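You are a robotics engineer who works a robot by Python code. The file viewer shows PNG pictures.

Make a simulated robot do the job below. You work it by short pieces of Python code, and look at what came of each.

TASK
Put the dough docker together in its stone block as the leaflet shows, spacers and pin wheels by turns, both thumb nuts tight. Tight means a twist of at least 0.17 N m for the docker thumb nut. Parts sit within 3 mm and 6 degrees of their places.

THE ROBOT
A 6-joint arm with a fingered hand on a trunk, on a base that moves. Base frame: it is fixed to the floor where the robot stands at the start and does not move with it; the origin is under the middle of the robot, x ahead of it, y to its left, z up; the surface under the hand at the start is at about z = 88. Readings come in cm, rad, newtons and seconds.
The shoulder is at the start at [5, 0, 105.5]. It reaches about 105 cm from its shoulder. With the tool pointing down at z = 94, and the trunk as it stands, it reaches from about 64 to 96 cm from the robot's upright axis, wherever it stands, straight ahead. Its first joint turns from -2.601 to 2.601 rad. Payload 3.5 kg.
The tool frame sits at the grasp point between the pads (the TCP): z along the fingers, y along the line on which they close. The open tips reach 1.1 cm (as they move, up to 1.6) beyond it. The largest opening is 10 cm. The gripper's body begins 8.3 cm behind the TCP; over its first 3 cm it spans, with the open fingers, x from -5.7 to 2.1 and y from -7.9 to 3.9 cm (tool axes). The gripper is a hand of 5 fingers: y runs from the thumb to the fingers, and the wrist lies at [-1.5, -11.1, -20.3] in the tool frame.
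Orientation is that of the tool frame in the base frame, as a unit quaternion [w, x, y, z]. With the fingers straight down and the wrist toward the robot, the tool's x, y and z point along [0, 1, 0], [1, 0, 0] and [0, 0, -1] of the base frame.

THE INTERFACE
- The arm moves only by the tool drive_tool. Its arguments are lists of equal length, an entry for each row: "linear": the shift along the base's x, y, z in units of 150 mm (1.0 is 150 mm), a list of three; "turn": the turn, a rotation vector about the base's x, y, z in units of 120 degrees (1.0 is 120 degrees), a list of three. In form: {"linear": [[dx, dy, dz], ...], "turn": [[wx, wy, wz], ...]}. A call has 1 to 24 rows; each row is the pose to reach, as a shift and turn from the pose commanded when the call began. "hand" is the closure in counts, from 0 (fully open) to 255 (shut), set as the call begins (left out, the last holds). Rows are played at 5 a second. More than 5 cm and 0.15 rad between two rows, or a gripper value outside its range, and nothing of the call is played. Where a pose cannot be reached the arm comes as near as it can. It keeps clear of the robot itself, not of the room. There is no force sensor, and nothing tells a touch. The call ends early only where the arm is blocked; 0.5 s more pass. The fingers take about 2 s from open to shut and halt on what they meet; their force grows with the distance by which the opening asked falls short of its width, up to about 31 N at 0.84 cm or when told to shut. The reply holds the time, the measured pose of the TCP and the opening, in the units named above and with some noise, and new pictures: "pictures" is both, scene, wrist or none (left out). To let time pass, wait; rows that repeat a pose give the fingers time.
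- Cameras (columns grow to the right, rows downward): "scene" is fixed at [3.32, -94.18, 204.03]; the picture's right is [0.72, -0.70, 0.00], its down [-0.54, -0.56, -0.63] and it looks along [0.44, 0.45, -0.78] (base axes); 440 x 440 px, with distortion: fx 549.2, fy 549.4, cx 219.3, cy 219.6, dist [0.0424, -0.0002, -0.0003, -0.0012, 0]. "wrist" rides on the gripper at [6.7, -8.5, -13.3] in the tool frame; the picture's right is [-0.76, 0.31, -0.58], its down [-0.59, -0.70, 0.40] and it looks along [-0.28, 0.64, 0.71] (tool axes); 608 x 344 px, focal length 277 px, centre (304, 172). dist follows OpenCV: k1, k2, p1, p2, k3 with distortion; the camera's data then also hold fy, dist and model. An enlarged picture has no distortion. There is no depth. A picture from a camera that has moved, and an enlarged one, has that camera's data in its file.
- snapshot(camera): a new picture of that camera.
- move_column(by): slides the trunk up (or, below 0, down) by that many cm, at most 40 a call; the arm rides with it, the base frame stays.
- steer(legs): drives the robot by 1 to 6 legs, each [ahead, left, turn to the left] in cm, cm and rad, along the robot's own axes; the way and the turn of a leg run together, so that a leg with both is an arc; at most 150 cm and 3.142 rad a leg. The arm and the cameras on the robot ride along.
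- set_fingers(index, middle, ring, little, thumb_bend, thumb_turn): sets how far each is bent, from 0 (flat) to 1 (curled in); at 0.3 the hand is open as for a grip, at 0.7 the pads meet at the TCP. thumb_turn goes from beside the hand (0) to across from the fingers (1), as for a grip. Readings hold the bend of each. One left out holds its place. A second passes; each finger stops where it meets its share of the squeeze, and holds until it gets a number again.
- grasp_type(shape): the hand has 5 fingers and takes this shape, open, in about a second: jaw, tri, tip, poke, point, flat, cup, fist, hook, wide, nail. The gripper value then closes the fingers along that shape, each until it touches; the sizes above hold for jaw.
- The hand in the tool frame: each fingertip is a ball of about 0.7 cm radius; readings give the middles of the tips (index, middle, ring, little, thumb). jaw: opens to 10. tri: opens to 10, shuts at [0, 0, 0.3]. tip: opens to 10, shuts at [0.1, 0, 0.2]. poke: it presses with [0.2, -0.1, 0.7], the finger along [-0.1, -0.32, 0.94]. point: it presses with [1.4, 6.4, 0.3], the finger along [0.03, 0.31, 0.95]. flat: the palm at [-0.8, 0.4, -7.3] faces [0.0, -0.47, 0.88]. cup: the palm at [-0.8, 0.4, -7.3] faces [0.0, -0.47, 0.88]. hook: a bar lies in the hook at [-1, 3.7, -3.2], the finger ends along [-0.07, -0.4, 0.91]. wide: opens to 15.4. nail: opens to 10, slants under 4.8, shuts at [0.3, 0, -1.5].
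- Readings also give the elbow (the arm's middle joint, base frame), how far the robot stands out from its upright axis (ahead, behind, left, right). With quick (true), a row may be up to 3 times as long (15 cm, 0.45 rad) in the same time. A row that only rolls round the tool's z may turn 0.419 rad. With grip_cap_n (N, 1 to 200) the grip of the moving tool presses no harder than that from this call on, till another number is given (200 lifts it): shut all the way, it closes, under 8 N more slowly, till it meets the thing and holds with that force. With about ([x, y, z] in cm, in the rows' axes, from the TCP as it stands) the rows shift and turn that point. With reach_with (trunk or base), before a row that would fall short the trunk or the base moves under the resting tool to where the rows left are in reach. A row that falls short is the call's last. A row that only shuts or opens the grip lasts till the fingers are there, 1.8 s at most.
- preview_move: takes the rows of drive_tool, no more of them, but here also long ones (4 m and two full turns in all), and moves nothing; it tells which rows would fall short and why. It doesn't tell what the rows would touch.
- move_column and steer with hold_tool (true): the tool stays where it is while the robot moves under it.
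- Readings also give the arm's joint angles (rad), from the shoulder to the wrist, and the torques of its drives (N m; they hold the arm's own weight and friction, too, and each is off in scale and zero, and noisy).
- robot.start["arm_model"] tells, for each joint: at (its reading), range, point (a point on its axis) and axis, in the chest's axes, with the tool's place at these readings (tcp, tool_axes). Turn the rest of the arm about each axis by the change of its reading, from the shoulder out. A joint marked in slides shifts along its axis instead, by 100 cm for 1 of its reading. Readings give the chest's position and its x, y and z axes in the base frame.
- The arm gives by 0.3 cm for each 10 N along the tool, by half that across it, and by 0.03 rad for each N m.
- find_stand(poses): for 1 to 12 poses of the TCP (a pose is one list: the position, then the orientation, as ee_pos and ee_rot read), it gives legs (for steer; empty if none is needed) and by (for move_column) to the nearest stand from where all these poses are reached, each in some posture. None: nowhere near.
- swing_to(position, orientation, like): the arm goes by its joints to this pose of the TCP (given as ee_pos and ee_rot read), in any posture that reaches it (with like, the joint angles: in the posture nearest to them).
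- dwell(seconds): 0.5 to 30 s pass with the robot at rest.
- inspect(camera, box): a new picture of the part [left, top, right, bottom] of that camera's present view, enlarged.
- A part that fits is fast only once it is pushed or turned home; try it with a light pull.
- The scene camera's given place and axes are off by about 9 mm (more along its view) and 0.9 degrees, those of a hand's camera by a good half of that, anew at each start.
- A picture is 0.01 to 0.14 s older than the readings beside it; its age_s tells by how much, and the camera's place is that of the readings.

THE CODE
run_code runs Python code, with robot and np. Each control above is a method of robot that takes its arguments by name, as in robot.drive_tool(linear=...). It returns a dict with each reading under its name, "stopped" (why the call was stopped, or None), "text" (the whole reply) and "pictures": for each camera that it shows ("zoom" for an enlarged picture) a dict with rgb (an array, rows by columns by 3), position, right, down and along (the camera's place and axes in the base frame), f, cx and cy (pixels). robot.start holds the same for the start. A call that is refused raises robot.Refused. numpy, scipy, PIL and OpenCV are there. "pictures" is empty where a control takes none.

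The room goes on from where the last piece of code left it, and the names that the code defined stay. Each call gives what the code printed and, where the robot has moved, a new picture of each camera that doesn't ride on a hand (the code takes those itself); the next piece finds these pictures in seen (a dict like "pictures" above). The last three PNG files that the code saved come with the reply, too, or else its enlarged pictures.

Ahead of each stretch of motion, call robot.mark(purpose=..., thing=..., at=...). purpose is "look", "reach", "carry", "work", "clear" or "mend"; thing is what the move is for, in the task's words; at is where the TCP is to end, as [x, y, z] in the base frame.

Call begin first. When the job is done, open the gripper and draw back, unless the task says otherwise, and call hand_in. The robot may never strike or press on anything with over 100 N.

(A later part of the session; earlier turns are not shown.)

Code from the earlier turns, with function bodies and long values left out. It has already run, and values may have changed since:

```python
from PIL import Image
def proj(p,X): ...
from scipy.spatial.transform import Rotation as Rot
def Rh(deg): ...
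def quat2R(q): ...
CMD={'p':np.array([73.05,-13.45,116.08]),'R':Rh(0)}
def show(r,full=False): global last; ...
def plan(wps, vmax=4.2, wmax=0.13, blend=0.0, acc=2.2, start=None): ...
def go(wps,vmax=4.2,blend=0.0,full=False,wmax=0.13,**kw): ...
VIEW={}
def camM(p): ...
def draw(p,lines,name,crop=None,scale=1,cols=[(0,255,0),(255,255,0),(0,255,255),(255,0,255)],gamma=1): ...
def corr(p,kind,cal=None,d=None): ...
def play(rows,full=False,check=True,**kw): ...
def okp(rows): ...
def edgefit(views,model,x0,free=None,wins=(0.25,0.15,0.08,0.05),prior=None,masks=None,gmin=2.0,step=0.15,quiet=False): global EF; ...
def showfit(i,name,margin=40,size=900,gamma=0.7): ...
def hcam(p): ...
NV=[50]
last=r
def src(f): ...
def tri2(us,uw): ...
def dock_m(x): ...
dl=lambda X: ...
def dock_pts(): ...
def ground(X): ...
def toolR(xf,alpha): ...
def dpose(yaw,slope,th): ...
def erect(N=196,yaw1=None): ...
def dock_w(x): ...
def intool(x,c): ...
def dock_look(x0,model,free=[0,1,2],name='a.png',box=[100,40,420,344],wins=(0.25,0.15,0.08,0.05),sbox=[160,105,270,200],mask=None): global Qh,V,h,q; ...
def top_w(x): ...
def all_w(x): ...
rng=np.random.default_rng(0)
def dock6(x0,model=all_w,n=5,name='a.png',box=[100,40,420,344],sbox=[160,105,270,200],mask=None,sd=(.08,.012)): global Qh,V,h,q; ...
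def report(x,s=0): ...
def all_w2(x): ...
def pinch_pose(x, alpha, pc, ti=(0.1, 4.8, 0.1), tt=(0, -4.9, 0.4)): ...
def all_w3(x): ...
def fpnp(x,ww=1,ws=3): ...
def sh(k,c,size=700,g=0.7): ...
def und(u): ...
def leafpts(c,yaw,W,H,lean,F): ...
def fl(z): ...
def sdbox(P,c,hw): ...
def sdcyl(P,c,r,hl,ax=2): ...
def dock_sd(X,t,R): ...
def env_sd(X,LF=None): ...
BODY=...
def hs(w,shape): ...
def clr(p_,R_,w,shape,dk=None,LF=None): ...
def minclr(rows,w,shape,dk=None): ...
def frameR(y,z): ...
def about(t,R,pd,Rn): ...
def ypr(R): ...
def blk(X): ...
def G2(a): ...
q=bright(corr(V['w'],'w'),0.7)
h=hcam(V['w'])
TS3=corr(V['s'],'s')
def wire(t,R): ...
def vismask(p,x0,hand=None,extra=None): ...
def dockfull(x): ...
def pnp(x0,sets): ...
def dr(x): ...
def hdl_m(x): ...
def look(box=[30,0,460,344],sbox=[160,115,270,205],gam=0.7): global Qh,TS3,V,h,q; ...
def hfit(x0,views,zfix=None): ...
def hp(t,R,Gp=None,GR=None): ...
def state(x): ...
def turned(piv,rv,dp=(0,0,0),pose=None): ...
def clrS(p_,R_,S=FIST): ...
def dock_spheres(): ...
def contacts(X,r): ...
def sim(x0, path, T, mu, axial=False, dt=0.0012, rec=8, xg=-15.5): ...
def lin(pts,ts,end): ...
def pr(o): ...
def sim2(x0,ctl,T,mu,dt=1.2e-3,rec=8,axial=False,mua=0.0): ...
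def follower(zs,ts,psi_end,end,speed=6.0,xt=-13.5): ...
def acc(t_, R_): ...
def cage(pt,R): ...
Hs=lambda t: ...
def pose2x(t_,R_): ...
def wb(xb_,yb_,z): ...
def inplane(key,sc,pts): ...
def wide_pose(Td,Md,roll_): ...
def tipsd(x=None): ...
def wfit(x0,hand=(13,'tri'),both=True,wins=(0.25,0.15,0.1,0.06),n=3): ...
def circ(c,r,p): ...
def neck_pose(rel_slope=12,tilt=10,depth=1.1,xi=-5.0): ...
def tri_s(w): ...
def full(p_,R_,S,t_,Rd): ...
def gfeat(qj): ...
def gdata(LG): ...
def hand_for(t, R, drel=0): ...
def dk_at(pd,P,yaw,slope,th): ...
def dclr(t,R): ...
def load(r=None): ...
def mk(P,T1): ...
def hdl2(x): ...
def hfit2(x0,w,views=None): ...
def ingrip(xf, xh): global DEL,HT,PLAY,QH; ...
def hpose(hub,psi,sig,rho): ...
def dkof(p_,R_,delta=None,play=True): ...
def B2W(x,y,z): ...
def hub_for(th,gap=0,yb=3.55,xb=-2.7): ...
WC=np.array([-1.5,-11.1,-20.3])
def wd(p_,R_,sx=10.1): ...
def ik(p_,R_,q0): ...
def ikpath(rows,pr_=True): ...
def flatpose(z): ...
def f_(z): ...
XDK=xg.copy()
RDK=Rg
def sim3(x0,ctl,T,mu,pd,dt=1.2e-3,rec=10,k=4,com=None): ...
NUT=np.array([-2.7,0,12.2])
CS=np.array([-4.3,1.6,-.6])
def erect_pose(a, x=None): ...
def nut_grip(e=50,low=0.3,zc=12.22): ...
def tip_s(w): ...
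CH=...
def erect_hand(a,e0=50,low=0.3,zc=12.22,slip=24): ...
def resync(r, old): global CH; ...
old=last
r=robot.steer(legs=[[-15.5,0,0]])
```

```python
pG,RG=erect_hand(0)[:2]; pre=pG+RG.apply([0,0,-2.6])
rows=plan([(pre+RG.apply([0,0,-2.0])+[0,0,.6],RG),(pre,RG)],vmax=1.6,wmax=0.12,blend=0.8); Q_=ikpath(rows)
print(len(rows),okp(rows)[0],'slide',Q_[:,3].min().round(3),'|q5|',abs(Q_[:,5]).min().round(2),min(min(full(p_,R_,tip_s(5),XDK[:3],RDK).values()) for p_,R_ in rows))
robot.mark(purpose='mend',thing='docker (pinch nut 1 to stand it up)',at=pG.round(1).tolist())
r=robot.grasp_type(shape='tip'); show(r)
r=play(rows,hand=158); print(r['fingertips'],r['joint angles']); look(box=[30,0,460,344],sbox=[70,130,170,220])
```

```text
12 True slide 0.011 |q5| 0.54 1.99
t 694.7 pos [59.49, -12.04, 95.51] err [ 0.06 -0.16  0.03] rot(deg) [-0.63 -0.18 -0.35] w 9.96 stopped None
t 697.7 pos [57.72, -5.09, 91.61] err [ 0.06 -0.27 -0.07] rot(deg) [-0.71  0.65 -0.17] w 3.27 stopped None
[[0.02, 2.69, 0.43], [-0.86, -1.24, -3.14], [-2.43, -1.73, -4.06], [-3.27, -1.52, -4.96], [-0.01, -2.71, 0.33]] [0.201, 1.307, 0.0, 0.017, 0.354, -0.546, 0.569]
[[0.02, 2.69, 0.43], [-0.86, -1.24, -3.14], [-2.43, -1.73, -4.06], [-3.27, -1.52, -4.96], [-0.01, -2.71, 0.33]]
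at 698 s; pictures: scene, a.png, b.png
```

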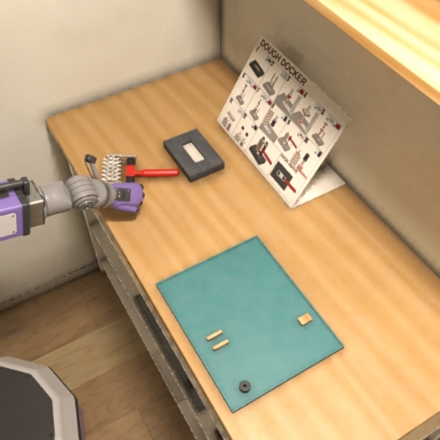

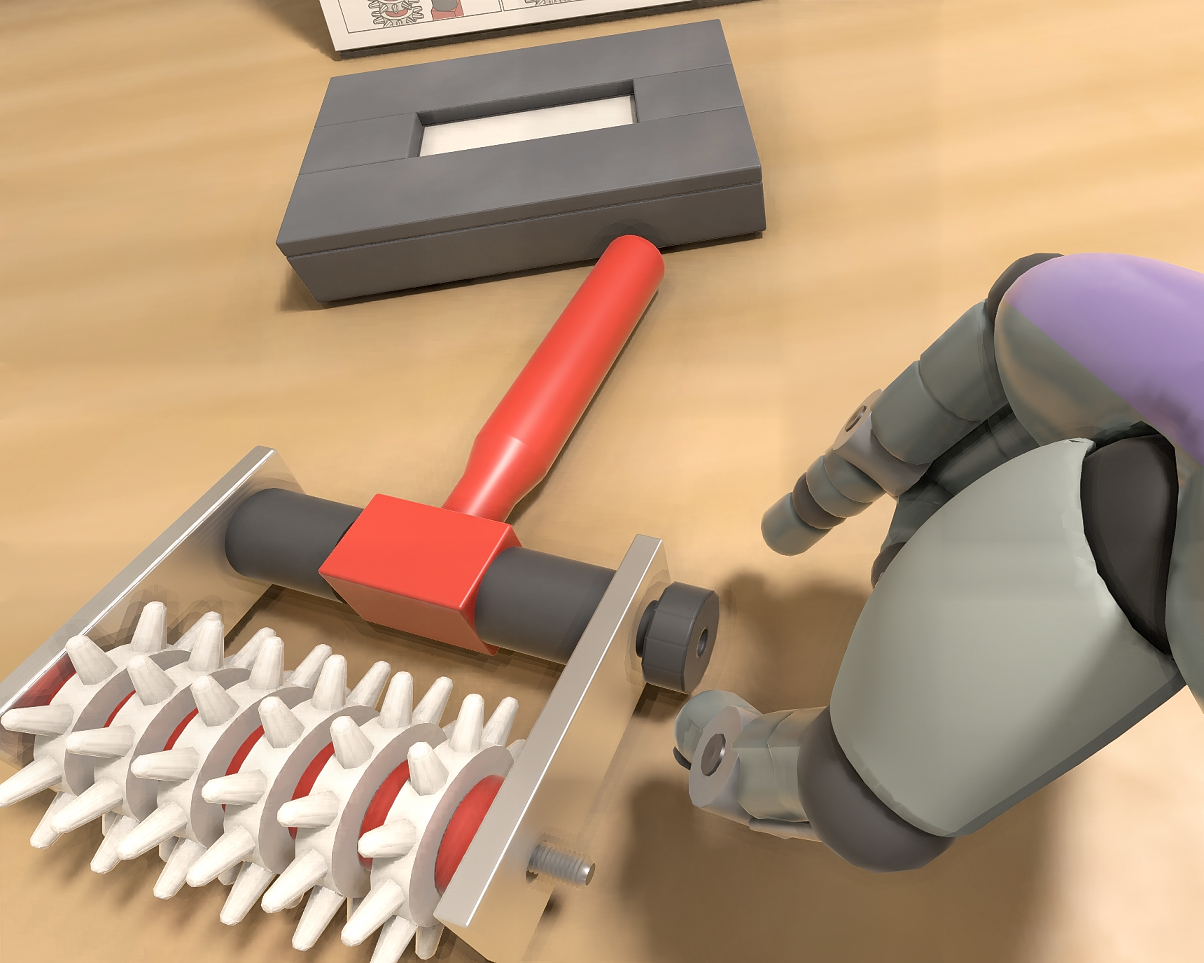

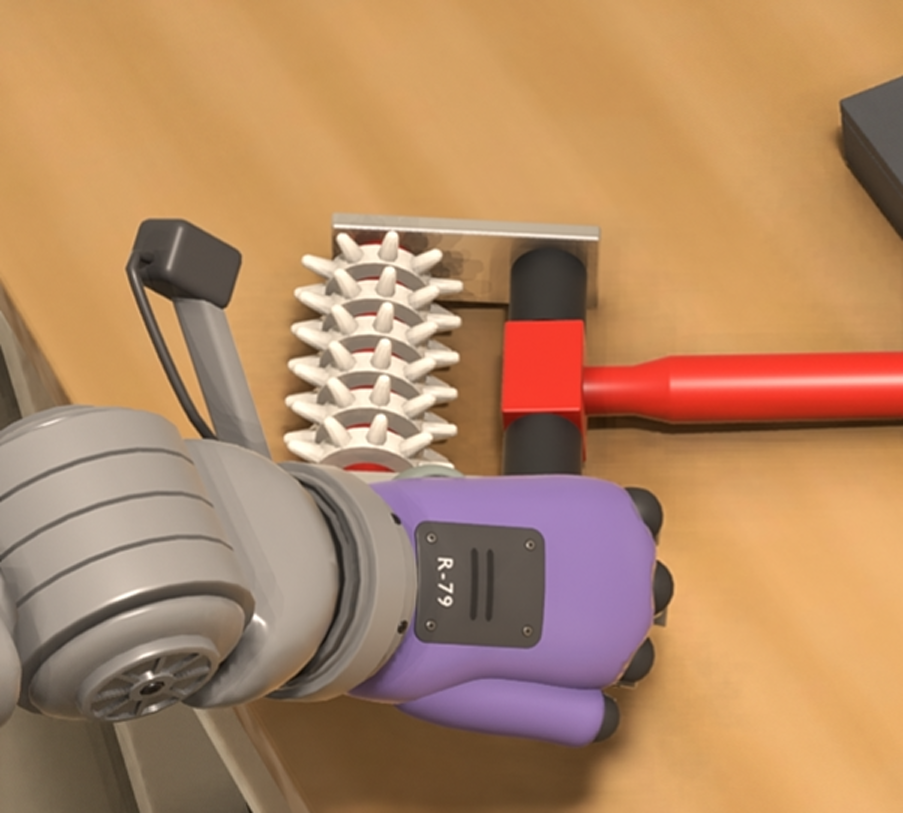

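```python
def docknut(x): return dockfull(x)+[('cyl',[-2.7,0,11.75],[-2.7,0,12.7],1.23)]
def fitd(x0,hand,views=None,model=docknut,wins=(0.25,0.15,0.1,0.06),prior=None):
    vs=[q,TS3] if views is None else views
    x=edgefit(vs,model,x0,wins=wins,step=0.06,gmin=1.2,masks=[vismask(v,x0,hand) for v in vs],prior=prior); Image.fromarray(showfit(0,None,size=1100,margin=60,gamma=1)).save('a.png')
    if len(vs)>1: Image.fromarray(showfit(1,None,size=700,margin=40)).save('b.png')
    dr(x); return x
def intl(X): return quat2R(last['ee_rot']).inv().apply(np.array(X)-last['ee_pos'])
x1=fitd(XDK,(4,'tri'),[q]); R1=Rot.from_rotvec(x1[3:]); print('nut in tool',intl(x1[:3]+R1.apply([-2.7,0,12.22])).round(2),'low corners z',(x1[:3]+R1.apply([[-4.3,1.6,-.6],[-4.3,1.6,11.3]]))[:,2].round(2))
x2=fitd(x1,(4,'tri'),[q,TS3]); R2=Rot.from_rotvec(x2[3:]); print('nut in tool',intl(x2[:3]+R2.apply([-2.7,0,12.22])).round(2),(x2[:3]+R2.apply([[-4.3,1.6,-.6],[-4.3,1.6,11.3]]))[:,2].round(2))
print('expected',(nut_grip()[1].inv().apply(np.array([-2.7,0,12.22])-nut_grip()[0])+[0,0,2.6]).round(2))
```

```text
edges [500] inl 0.85 med 0.006 sd [0.005, 0.003, 0.004, 0.001, 0.001, 0.001]
[64.49  7.65 90.3 ] yaw,slope,th [139.2   8.1 179.3] handle [66.8  -1.21 89.3 ] top [57.32 -0.69 90.43]
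nut in tool [ 0.42 -0.31  2.41] low corners z [88.11 88.24]
edges [494, 116] inl 0.72 med 0.01 sd [0.006, 0.004, 0.005, 0.001, 0.001, 0.001]
[64.5   7.64 90.29] yaw,slope,th [139.1   8.  179.3] handle [66.8  -1.22 89.3 ] top [57.32 -0.69 90.42]
nut in tool [ 0.42 -0.31  2.41] [88.11 88.24]
expected [0.27 0.   2.64]
at 698 s; pictures: a.png, b.png
```

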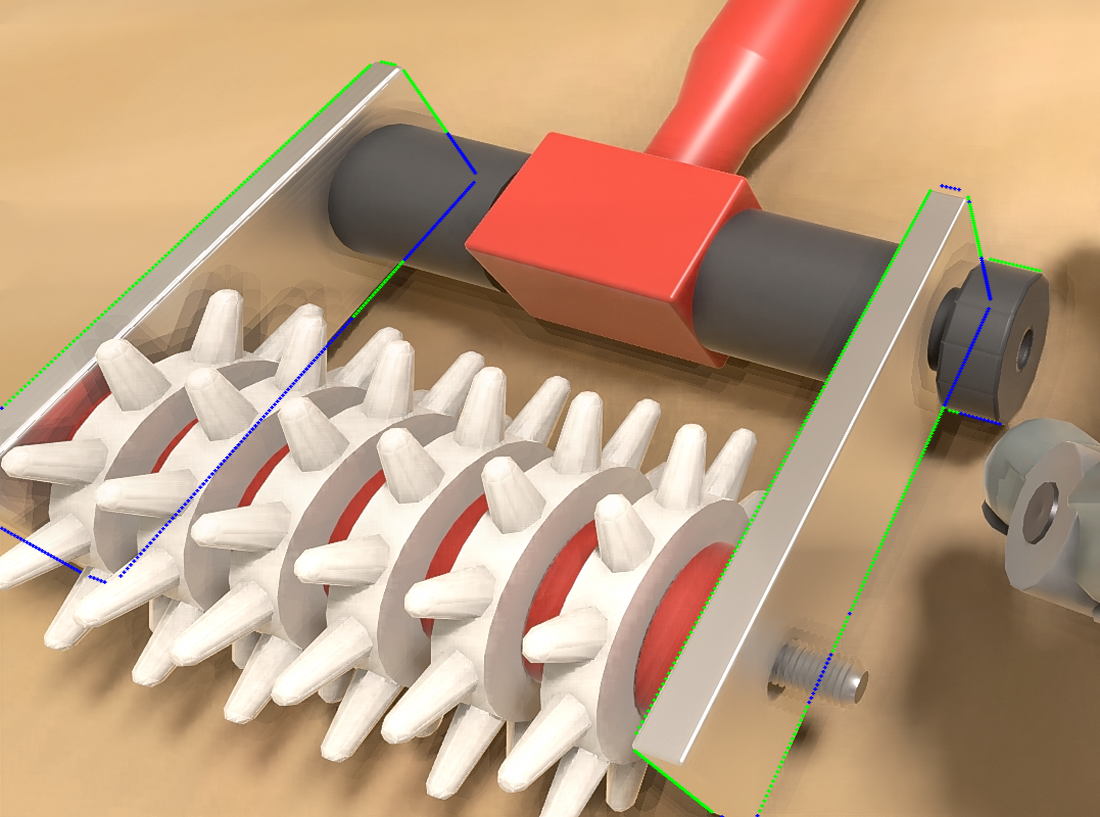

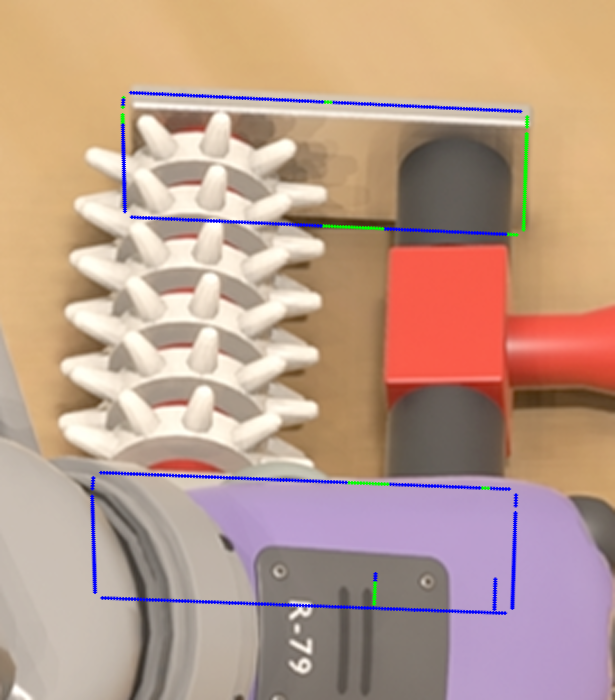

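```python
XDK=x2.copy(); RDK=R2
d=np.array([0.42,-0.31,2.41])-[0.24,0,0.06]; p1=CMD['p']+CMD['R'].apply(d)
r=go([(CMD['p']+CMD['R'].apply([d[0],d[1],1.0]),CMD['R']),(p1,CMD['R'])],vmax=0.6,blend=0.3); print(r['fingertips'],load()); look(box=[30,0,460,344],sbox=[70,130,170,220])
x2=fitd(XDK,(4,'tri'),[q],wins=(0.15,0.1,0.06)); R2=Rot.from_rotvec(x2[3:]); print('nut in tool',intl(x2[:3]+R2.apply([-2.7,0,12.22])).round(2),tipsd(x2)[0],tipsd(x2)[4]); draw(q,[],'b.png',crop=[850,600,1350,1200],scale=1.6);
```

```text
t 699.2 pos [58.41, -3.29, 90.17] err [ 0.07 -0.06  0.12] rot(deg) [-0.71  0.65 -0.17] w 3.27 stopped None
[[0.02, 2.69, 0.43], [-0.86, -1.24, -3.14], [-2.43, -1.73, -4.06], [-3.27, -1.52, -4.96], [-0.01, -2.71, 0.33]] {1: (3.64, 0.636), 4: (0.22, 0.068), 5: (0.02, 0.137), 6: (-0.07, 0.026)}
[[0.02, 2.69, 0.43], [-0.86, -1.24, -3.14], [-2.43, -1.73, -4.06], [-3.27, -1.52, -4.96], [-0.01, -2.71, 0.33]]
edges [437] inl 0.89 med 0.005 sd [0.006, 0.003, 0.004, 0.001, 0.001, 0.001]
[64.7   7.65 90.26] yaw,slope,th [139.1   8.  179.5] handle [66.98 -1.22 89.25] top [57.5  -0.67 90.36]
nut in tool [0.04 0.29 0.21] [-5.1, 0.17, 12.12] [0.3, 0.15, 12.16]
at 699 s; pictures: scene, a.png, b.png
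```

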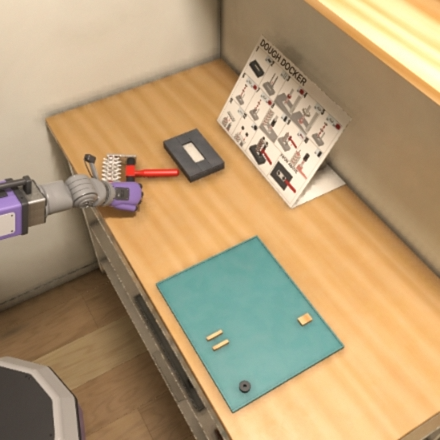

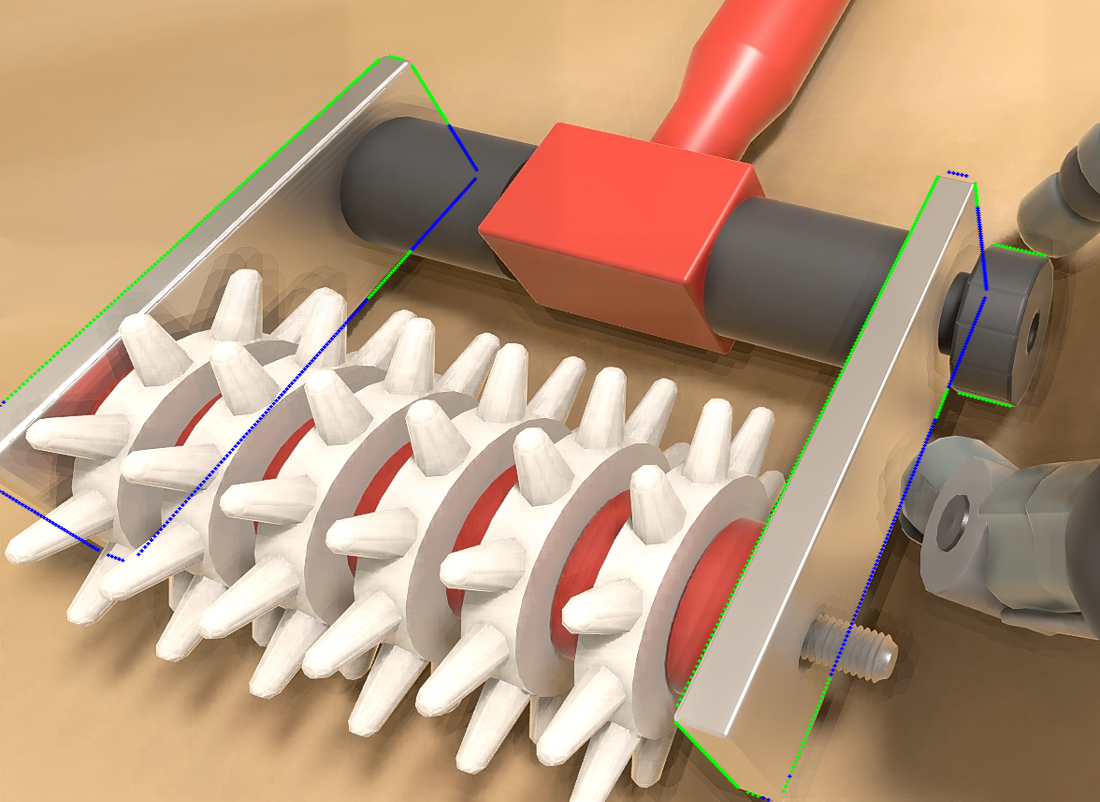

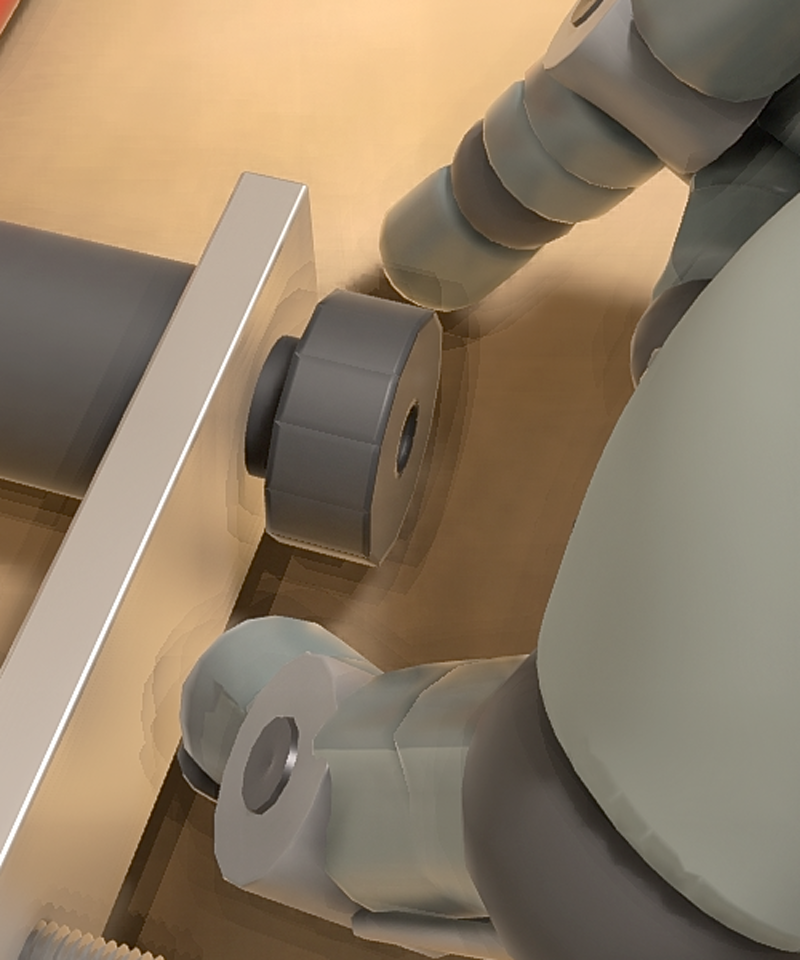

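```python
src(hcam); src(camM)
def intl2(X,q_=None,h_=None):
    q_=q if q_ is None else q_; h_=h if h_ is None else h_
    return np.array(h_['position'])+(np.array(X)-q_['position'])@camM(q_)@camM(h_).T
print(h['position'],intl2(x2[:3]+R2.apply([-2.7,0,12.22])).round(2),Rh(0).as_matrix().round(2))
Vp=VIEW['v%d'%(NV[0]-1)]; print(intl2(x1[:3]+R1.apply([-2.7,0,12.22]),corr(Vp['w'],'w'),hcam(Vp['w'])).round(2))
```

```text
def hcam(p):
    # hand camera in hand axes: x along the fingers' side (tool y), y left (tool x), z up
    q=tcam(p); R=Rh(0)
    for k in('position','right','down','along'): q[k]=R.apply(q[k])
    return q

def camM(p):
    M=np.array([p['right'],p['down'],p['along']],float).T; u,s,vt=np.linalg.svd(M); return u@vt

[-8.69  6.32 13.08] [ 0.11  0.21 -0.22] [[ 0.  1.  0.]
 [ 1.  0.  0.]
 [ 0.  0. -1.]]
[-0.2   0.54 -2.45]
at 699 s; pictures: none, as the robot has not moved
```

```python
p1=CMD['p']+CMD['R'].apply([-0.03,0.11,0.16])
r=play([(p1,CMD['R'])]*3+[(p1,CMD['R'])]*5,hand=210,grip_cap_n=12); print(r['fingertips'],r['bend'],load()); look(box=[30,0,460,344],sbox=[70,130,170,220])
x2=fitd(XDK,(2.4,'tri'),[q],wins=(0.3,0.15,0.1,0.06)); R2=Rot.from_rotvec(x2[3:])
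def tipsd2(x):
    R_=Rot.from_rotvec(x[3:]); f=Rh(0).apply(np.array(last['fingertips'])); X=np.array(q['position'])+(f-h['position'])@camM(h)@camM(q).T; return R_.inv().apply(X-x[:3]).round(2).tolist()
print(tipsd2(x2)[0],tipsd2(x2)[4]); draw(q,[],'b.png',crop=[850,600,1350,1200],scale=1.6);
```

```text
t 701.3 pos [58.45, -3.53, 89.96] err [-0.01 -0.3   0.07] rot(deg) [-0.71  0.65 -0.17] w 2.36 stopped None
[[0.1, 1.47, 0.36], [-0.81, -1.6, -4.89], [-2.28, -2.04, -5.36], [-3.28, -1.83, -6.19], [0.01, -1.96, 0.2]] [0.64, 1.0, 1.0, 1.0, 0.59, 1.0] {1: (3.84, 0.636), 4: (0.21, 0.067), 5: (0.19, 0.137), 6: (-0.05, 0.026)}
[[0.1, 1.47, 0.36], [-0.81, -1.6, -4.89], [-2.28, -2.04, -5.36], [-3.28, -1.83, -6.19], [0.01, -1.96, 0.2]]
edges [371] inl 0.87 med 0.003 sd [0.008, 0.005, 0.006, 0.001, 0.001, 0.001]
[64.7   7.85 89.76] yaw,slope,th [137.7   8.1 178.4] handle [66.78 -1.08 88.83] top [57.33 -0.31 90.07]
[-4.27, -0.01, 12.29] [-0.84, -0.04, 12.51]
at 701 s; pictures: scene, a.png, b.png
```

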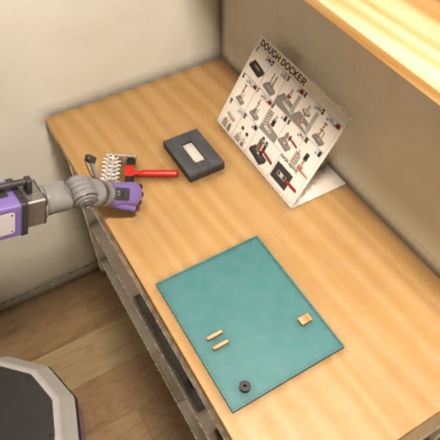

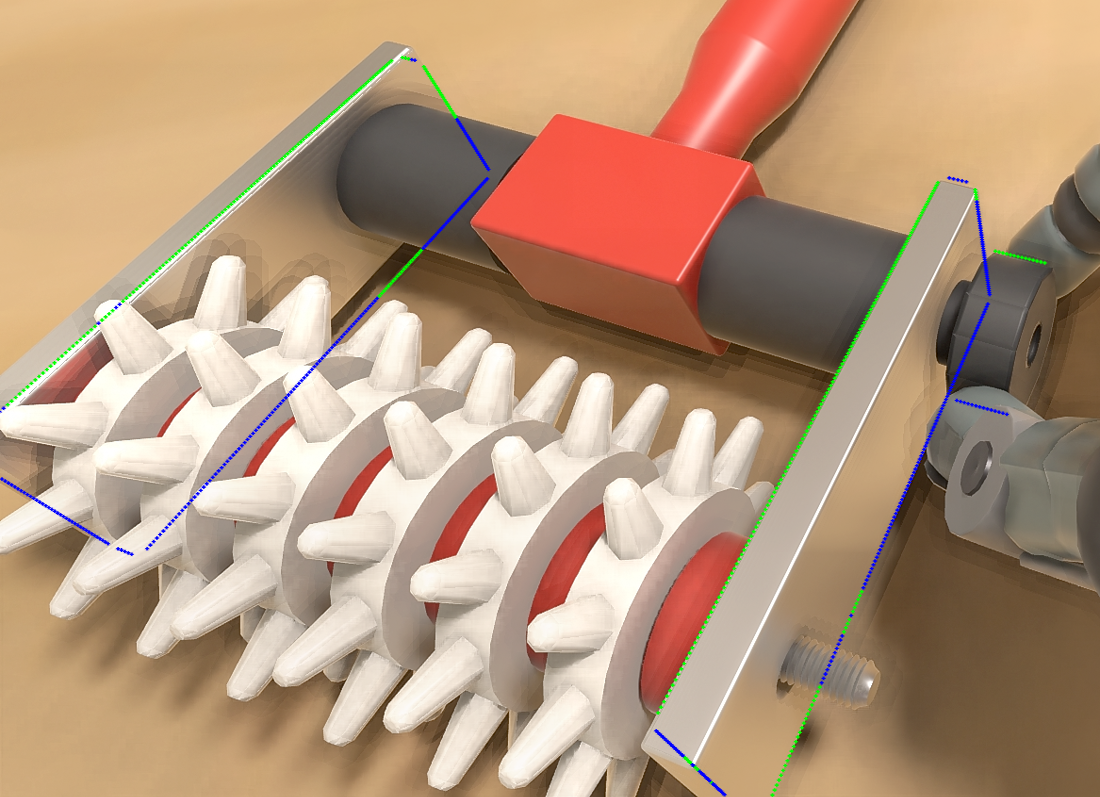

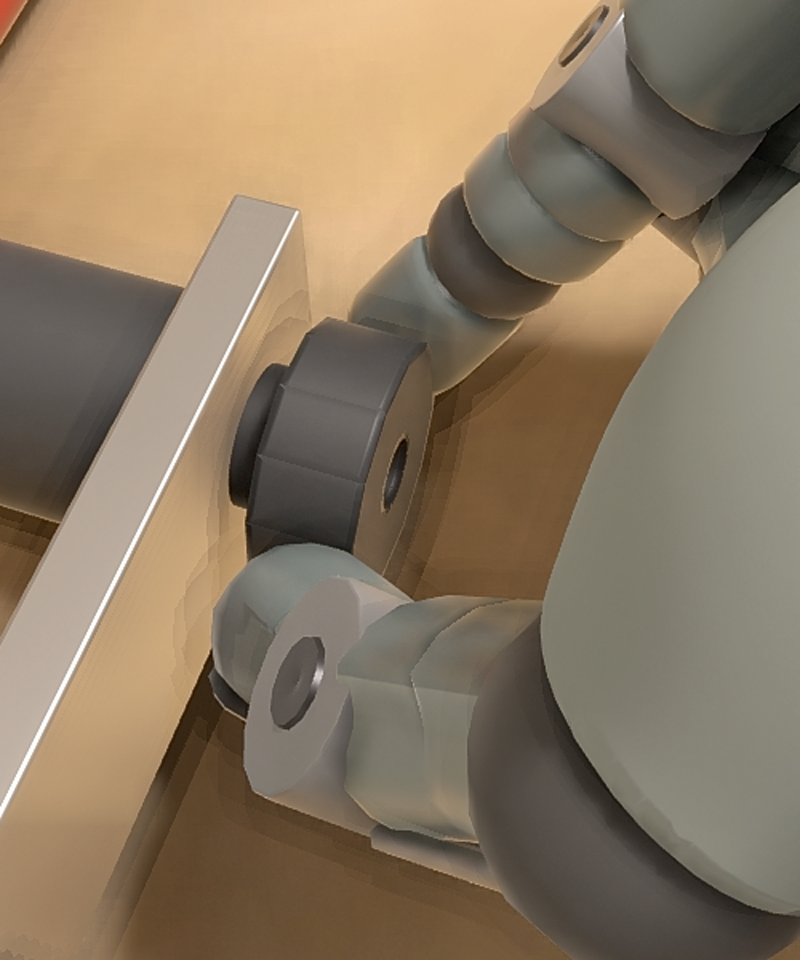

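```python
best=None
for dy in(0,-0.7,-1.4):
    R_=Rot.from_rotvec([0,0,np.radians(dy)])*RDK; t_=XDK[:3]+RDK.apply([0,0,0])+[0.1,0,0]; xs=np.r_[t_,R_.as_rotvec()]
    def pri(y): R=Rot.from_rotvec(y[3:6]); return ((y[:3]+R.apply([[-4.3,1.6,-.6],[-4.3,1.6,11.3]]))[:,2]-88.1)/0.004
    x=edgefit([q,TS3],docknut,xs,wins=(0.3,0.15,0.08,0.05),step=0.06,gmin=1.2,masks=[vismask(v,xs,(2.4,'tri')) for v in(q,TS3)],prior=pri); dr(x); print(tipsd2(x)[0],tipsd2(x)[4])
    sc=sum(int(((abs(((proj(p,X)-m[0])*m[1]).sum(1)/m[3])<0.02)&m[2]).sum()) for p,X,m in EF if len(X)==len(m[0]))
    if best is None or sc>best[0]: best=(sc,x,showfit(0,None,size=1100,margin=60,gamma=1))
Image.fromarray(best[2]).save('a.png'); x2=best[1]; print(best[0])
```

```text
edges [339, 271] inl 0.7 med 0.015 sd [0.004, 0.005, 0.005, 0.001, 0.001, 0.001]
[64.46  7.59 89.98] yaw,slope,th [137.    6.9 176. ] handle [66.47 -1.38 89.42] top [57.04 -0.5  90.74]
[-4.45, 0.76, 11.85] [-1.03, 0.67, 12.13]
edges [337, 266] inl 0.7 med 0.014 sd [0.004, 0.005, 0.005, 0.001, 0.001, 0.001]
[64.46  7.59 89.96] yaw,slope,th [137.    6.9 176. ] handle [66.48 -1.37 89.41] top [57.05 -0.5  90.73]
[-4.45, 0.75, 11.86] [-1.02, 0.66, 12.13]
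edges [381, 250] inl 0.65 med 0.015 sd [0.003, 0.003, 0.003, 0.001, 0.0, 0.001]
[64.62  7.83 89.73] yaw,slope,th [137.1   7.  177.5] handle [66.64 -1.13 89.02] top [57.19 -0.27 90.2 ]
[-4.43, 0.2, 12.17] [-1.01, 0.11, 12.44]
358
at 701 s; pictures: a.png
```

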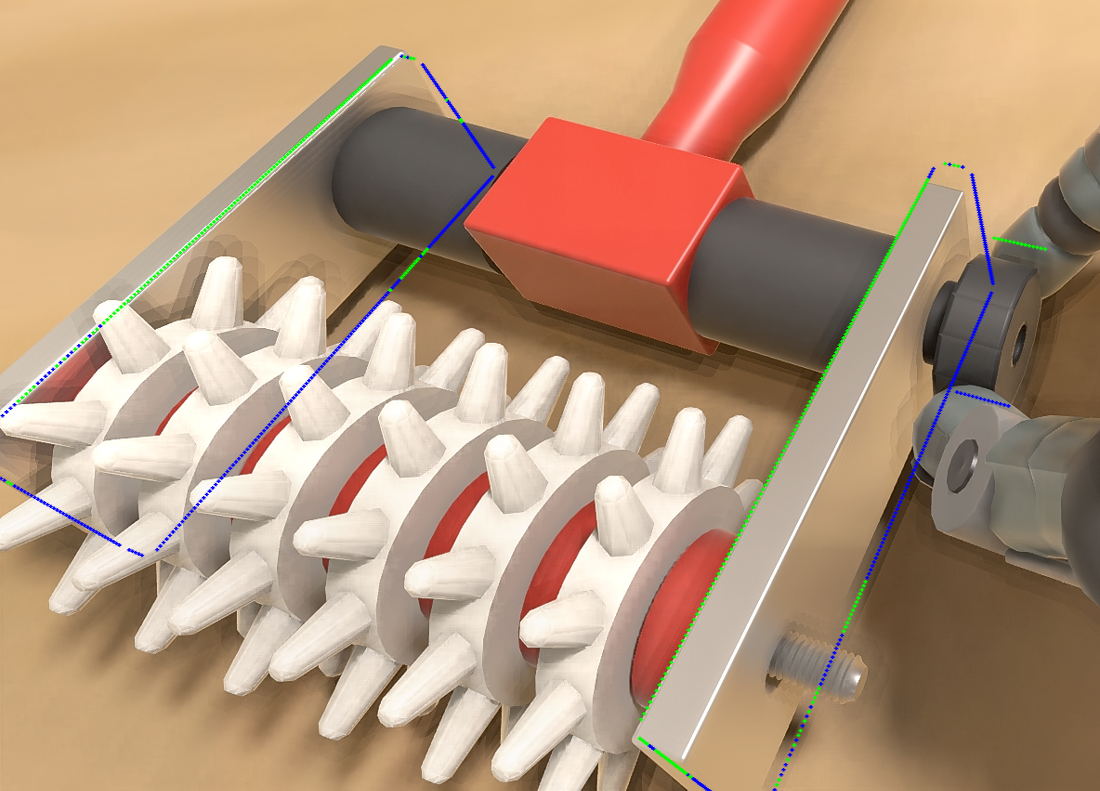

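```python
p,X,m=EF[0]
res=[]
for dyaw in(-1,-2,-3):
  for dz in(-0.25,0,0.25):
    Q=Rot.from_rotvec([0,0,np.radians(dyaw)]); piv=XDK[:3]+RDK.apply([-2.7,0,12.2]); R_=Q*RDK; t_=piv+Q.apply(XDK[:3]-piv)+R_.apply([0.1,0,dz]); xs=np.r_[t_,R_.as_rotvec()]
    x=edgefit([q],docknut,xs,wins=(0.12,0.08,0.05),step=0.06,gmin=1.2,masks=[vismask(q,xs,(2.4,'tri'))],quiet=True)
    sc=sum(int(((abs(((proj(p,X)-m[0])*m[1]).sum(1)/m[3])<0.02)&m[2]).sum()) for p,X,m in EF if len(X)==len(m[0])); R_=Rot.from_rotvec(x[3:]); zc=(x[:3]+R_.apply([[-4.3,1.6,-.6],[-4.3,1.6,11.3]]))[:,2]
    print(dyaw,dz,sc,x[:3].round(2),ypr(R_).round(1),zc.round(2)); res.append((sc-300*abs(zc[0]-88.1),x,showfit(0,None,size=1100,margin=60,gamma=1)))
b_=max(res,key=lambda r_:r_[0]); Image.fromarray(b_[2]).save('a.png'); x2=b_[1]; dr(x2); print(tipsd2(x2)[0],tipsd2(x2)[4])
```

```text
-1 -0.25 321 [64.6   7.76 90.3 ] [137.8   8.4 179.2] [88.07 88.24]
-1 0 339 [64.6   7.77 90.29] [137.8   8.4 179.2] [88.07 88.23]
-1 0.25 124 [64.73  7.42 90.02] [138.7  10.  180.4] [87.71 87.62]
-2 -0.25 214 [65.36  7.29 90.04] [134.4   5.9 178.7] [88.   88.27]
-2 0 310 [64.72  7.64 90.27] [137.7   8.3 179.1] [88.06 88.23]
-2 0.25 132 [64.72  7.42 90.02] [138.7   9.8 180.3] [87.72 87.65]
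-3 -0.25 136 [65.    7.56 90.2 ] [136.3   8.6 178.5] [87.96 88.27]
-3 0 313 [64.72  7.64 90.28] [137.7   8.3 179.1] [88.06 88.24]
-3 0.25 162 [64.86  7.27 90.38] [136.6   7.5 180.5] [88.24 88.13]
[64.6   7.77 90.29] yaw,slope,th [137.8   8.4 179.2] handle [66.68 -1.14 89.25] top [57.23 -0.4  90.44]
[-4.34, 0.31, 12.16] [-0.92, 0.3, 12.38]
at 701 s; pictures: a.png
```

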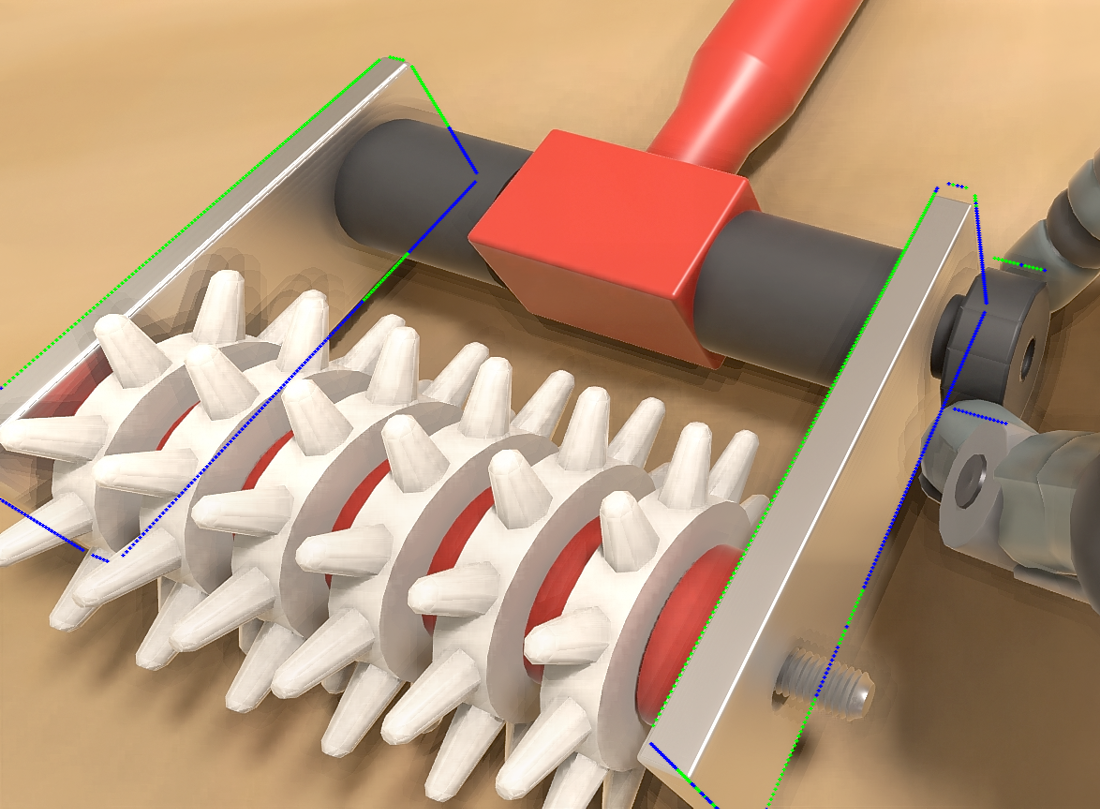

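```python
R_=dpose(137.3,8.1,180); t_=x2[:3].copy(); t_[2]=88.05-R_.apply(CS)[2]; XDK=np.r_[t_,R_.as_rotvec()]; RDK=R_
t0_,R0_=erect_pose(0); GNp=R0_.inv().apply(CMD['p']-t0_); GNR=R0_.inv()*CMD['R']; PM=np.array([0.05,-0.2,0.28]); print(GNp.round(2),(GNp+GNR.apply(PM)).round(2))
def erect_hand(a,slip=24):
    t_,R_=erect_pose(a); s=slip*np.clip((a-45)/45,0,1)**1.5; GR=GNR*Rot.from_rotvec([0,np.radians(s),0]); Gp=GNp+GNR.apply(PM)-GR.apply(PM); return (*hp(t_,R_,Gp,GR),t_,R_)
print([(a,erect_hand(a)[1].apply([0,0,1]).round(2).tolist()) for a in(0,45,90)])
def ease(a0,a1,n): u=np.arange(1,n+1)/n; return a0+(a1-a0)*(u-np.sin(2*np.pi*u)/(2*np.pi)*0.7)
rows=[erect_hand(a)[:2] for a in ease(0,30,8)]; print(okp(rows)[0])
robot.mark(purpose='mend',thing='docker (stand it up by nut 1)',at=erect_hand(90)[0].round(1).tolist())
r=play(rows); print(r['fingertips'][0],r['fingertips'][4],load())
a=robot.inspect(camera='wrist',box=[30,60,460,344])['pictures']['zoom']; b=robot.inspect(camera='scene',box=[80,110,200,220])['pictures']['zoom']
Image.fromarray(a['rgb']).resize((1216,688),Image.LANCZOS).save('a.png'); Image.fromarray(b['rgb']).resize((880,880),Image.LANCZOS).save('b.png')
```

```text
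[-2.96 -0.07 12.24] [-2.76  0.11 12.03]
[(0, [0.35, 0.55, -0.76]), (45, [-0.07, -0.06, -1.0]), (90, [-0.32, -0.31, -0.9])]
True
t 703.5 pos [60.33, -1.38, 95.87] err [ 0.24 -0.13 -0.06] rot(deg) [-0.7   0.59 -0.66] w 1.82 stopped None
[0.11, 1.36, 0.26] [0.14, -2.05, 0.32] {1: (-0.34, 0.654), 4: (0.13, -0.041), 5: (0.25, 0.1), 6: (-0.03, 0.014)}
at 704 s; pictures: scene, a.png, b.png
```

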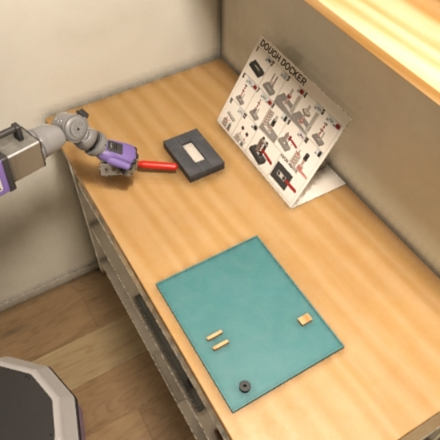

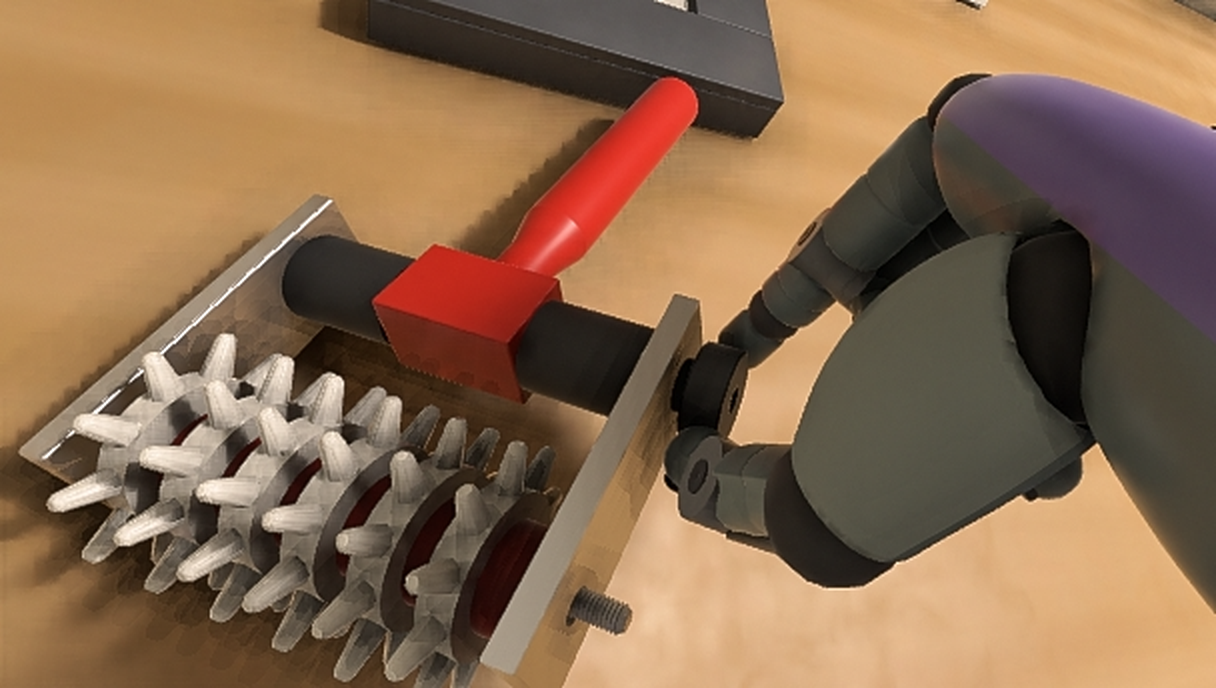

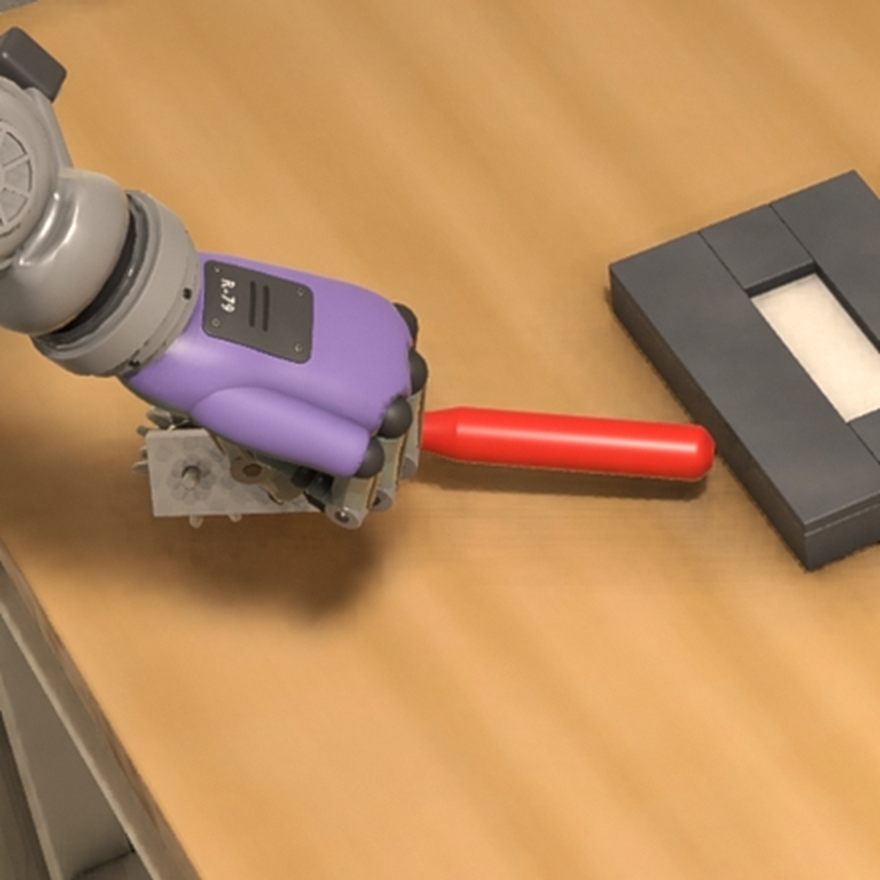

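```python
def fitm(x0,hand,views=None,model=docknut,n=6,sp=0.12,sr=0.015,piv=None,wins=(0.15,0.1,0.05),prior=None):
    vs=[q] if views is None else views; res=[]; R0=Rot.from_rotvec(x0[3:]); piv=np.array([0,0,5.3]) if piv is None else piv
    for k in range(n):
        R=Rot.from_rotvec(rng.normal(0,sr,3)*(k>0))*R0; xs=np.r_[x0[:3]+R0.apply(piv)-R.apply(piv)+rng.normal(0,sp,3)*(k>0),R.as_rotvec()]
        x=edgefit(vs,model,xs,wins=wins,step=0.06,gmin=1.2,masks=[vismask(v,xs,hand) for v in vs],quiet=True,prior=prior)
        sc=sum(int(((abs(((proj(p,X)-m[0])*m[1]).sum(1)/m[3])<0.02)&m[2]).sum()) for p,X,m in EF if len(X)==len(m[0]))
        res.append((sc,x,[showfit(i,None,size=1000 if i==0 else 700,margin=60,gamma=1) for i in range(len(vs))]))
    b_=max(res,key=lambda r_:r_[0]); print(sorted([r_[0] for r_ in res]),end=' '); dr(b_[1])
    for im,nm in zip(b_[2],'ab'): Image.fromarray(im).save(nm+'.png')
    return b_[1]
look(box=[30,0,460,344],sbox=[80,110,200,220]); t_,R_=erect_pose(30)
x3=fitm(np.r_[t_,R_.as_rotvec()],(2.4,'tri'),n=8,piv=NUT); R3=Rot.from_rotvec(x3[3:]); print(tipsd2(x3)[0],tipsd2(x3)[4],(x3[:3]+R3.apply([[-4.3,1.6,-.6],[4.3,1.6,-.6]])).round(2),(t_+R_.apply([[-4.3,1.6,-.6],[4.3,1.6,-.6]])).round(2))
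```

```text
[[0.11, 1.36, 0.26], [-0.74, -1.55, -4.8], [-2.36, -1.86, -5.48], [-3.28, -1.83, -6.19], [0.14, -2.05, 0.32]]
[193, 209, 265, 315, 319, 327, 331, 345] [65.33  8.64 89.84] yaw,slope,th [137.1   0.4 150.8] handle [67.82  0.12 92.32] top [58.82  1.58 95.2 ]
[-4.35, 0.22, 12.26] [-0.94, 0.25, 12.28] [[68.3   5.53 88.12]
 [62.   11.39 88.18]] [[67.97  5.47 88.05]
 [61.65 11.3  88.16]]
at 704 s; pictures: b.png, a.png
```

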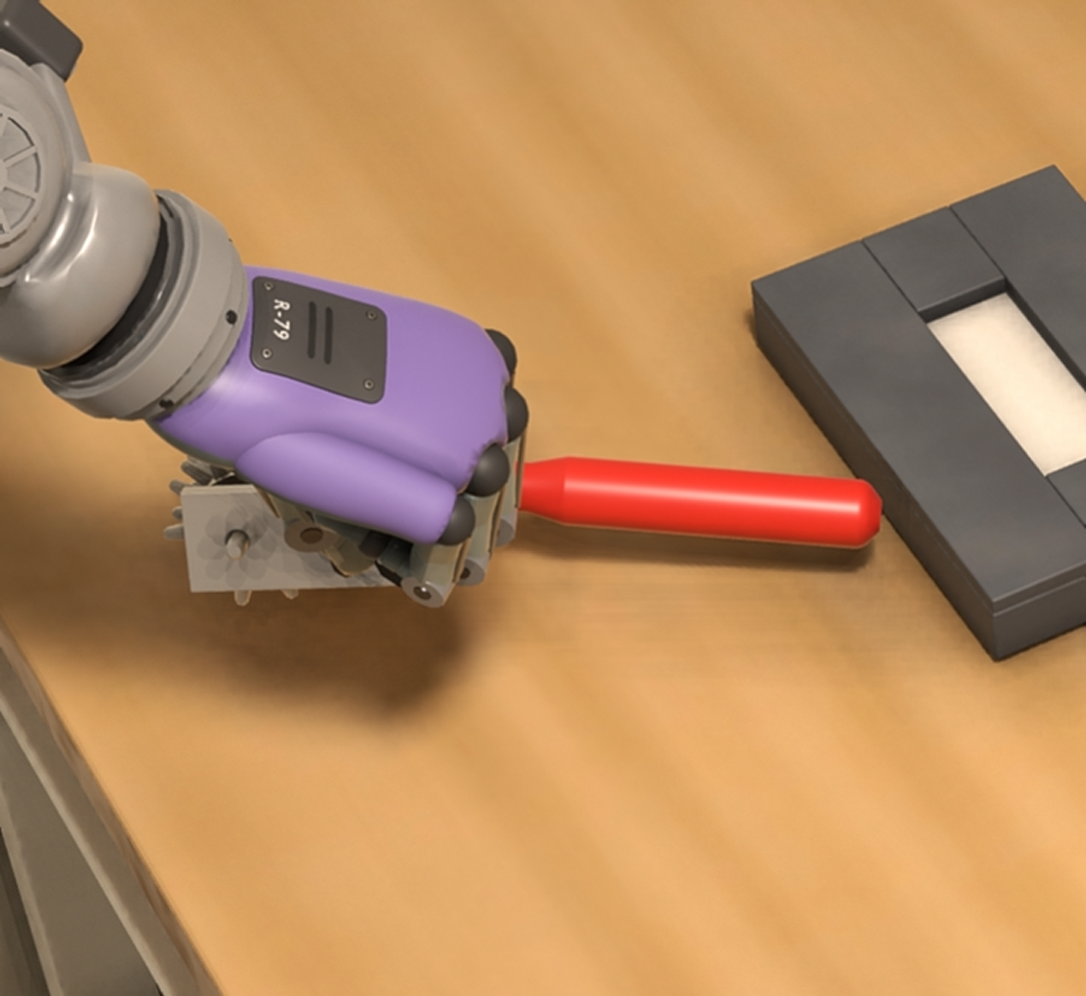

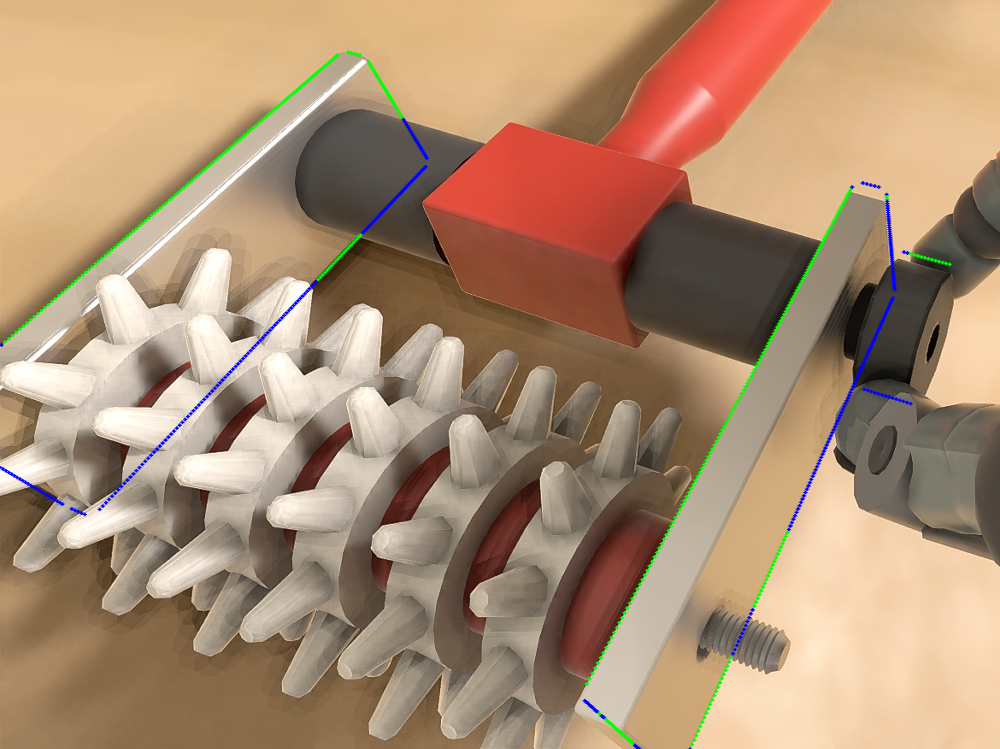

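```python
rows=[erect_hand(a)[:2] for a in ease(30,90,17)]; print(okp(rows)[0])
r=play(rows); print(r['fingertips'][0],r['fingertips'][4],load())
a=robot.inspect(camera='wrist',box=[30,60,460,344])['pictures']['zoom']; b=robot.inspect(camera='scene',box=[85,70,215,200])['pictures']['zoom']
Image.fromarray(a['rgb']).resize((1216,688),Image.LANCZOS).save('a.png'); Image.fromarray(b['rgb']).resize((880,880),Image.LANCZOS).save('b.png')
```

```text
True
t 707.5 pos [68.25, 7.48, 101.17] err [ 0.2  -0.05  0.23] rot(deg) [-0.82  0.28 -0.41] w 1.38 stopped None
[0.19, 1.01, 0.19] [-0.14, -1.49, 0.11] {1: (-5.28, 0.727), 4: (0.96, -0.132), 5: (0.06, -0.009), 6: (0.15, -0.007)}
at 708 s; pictures: scene, a.png, b.png
```

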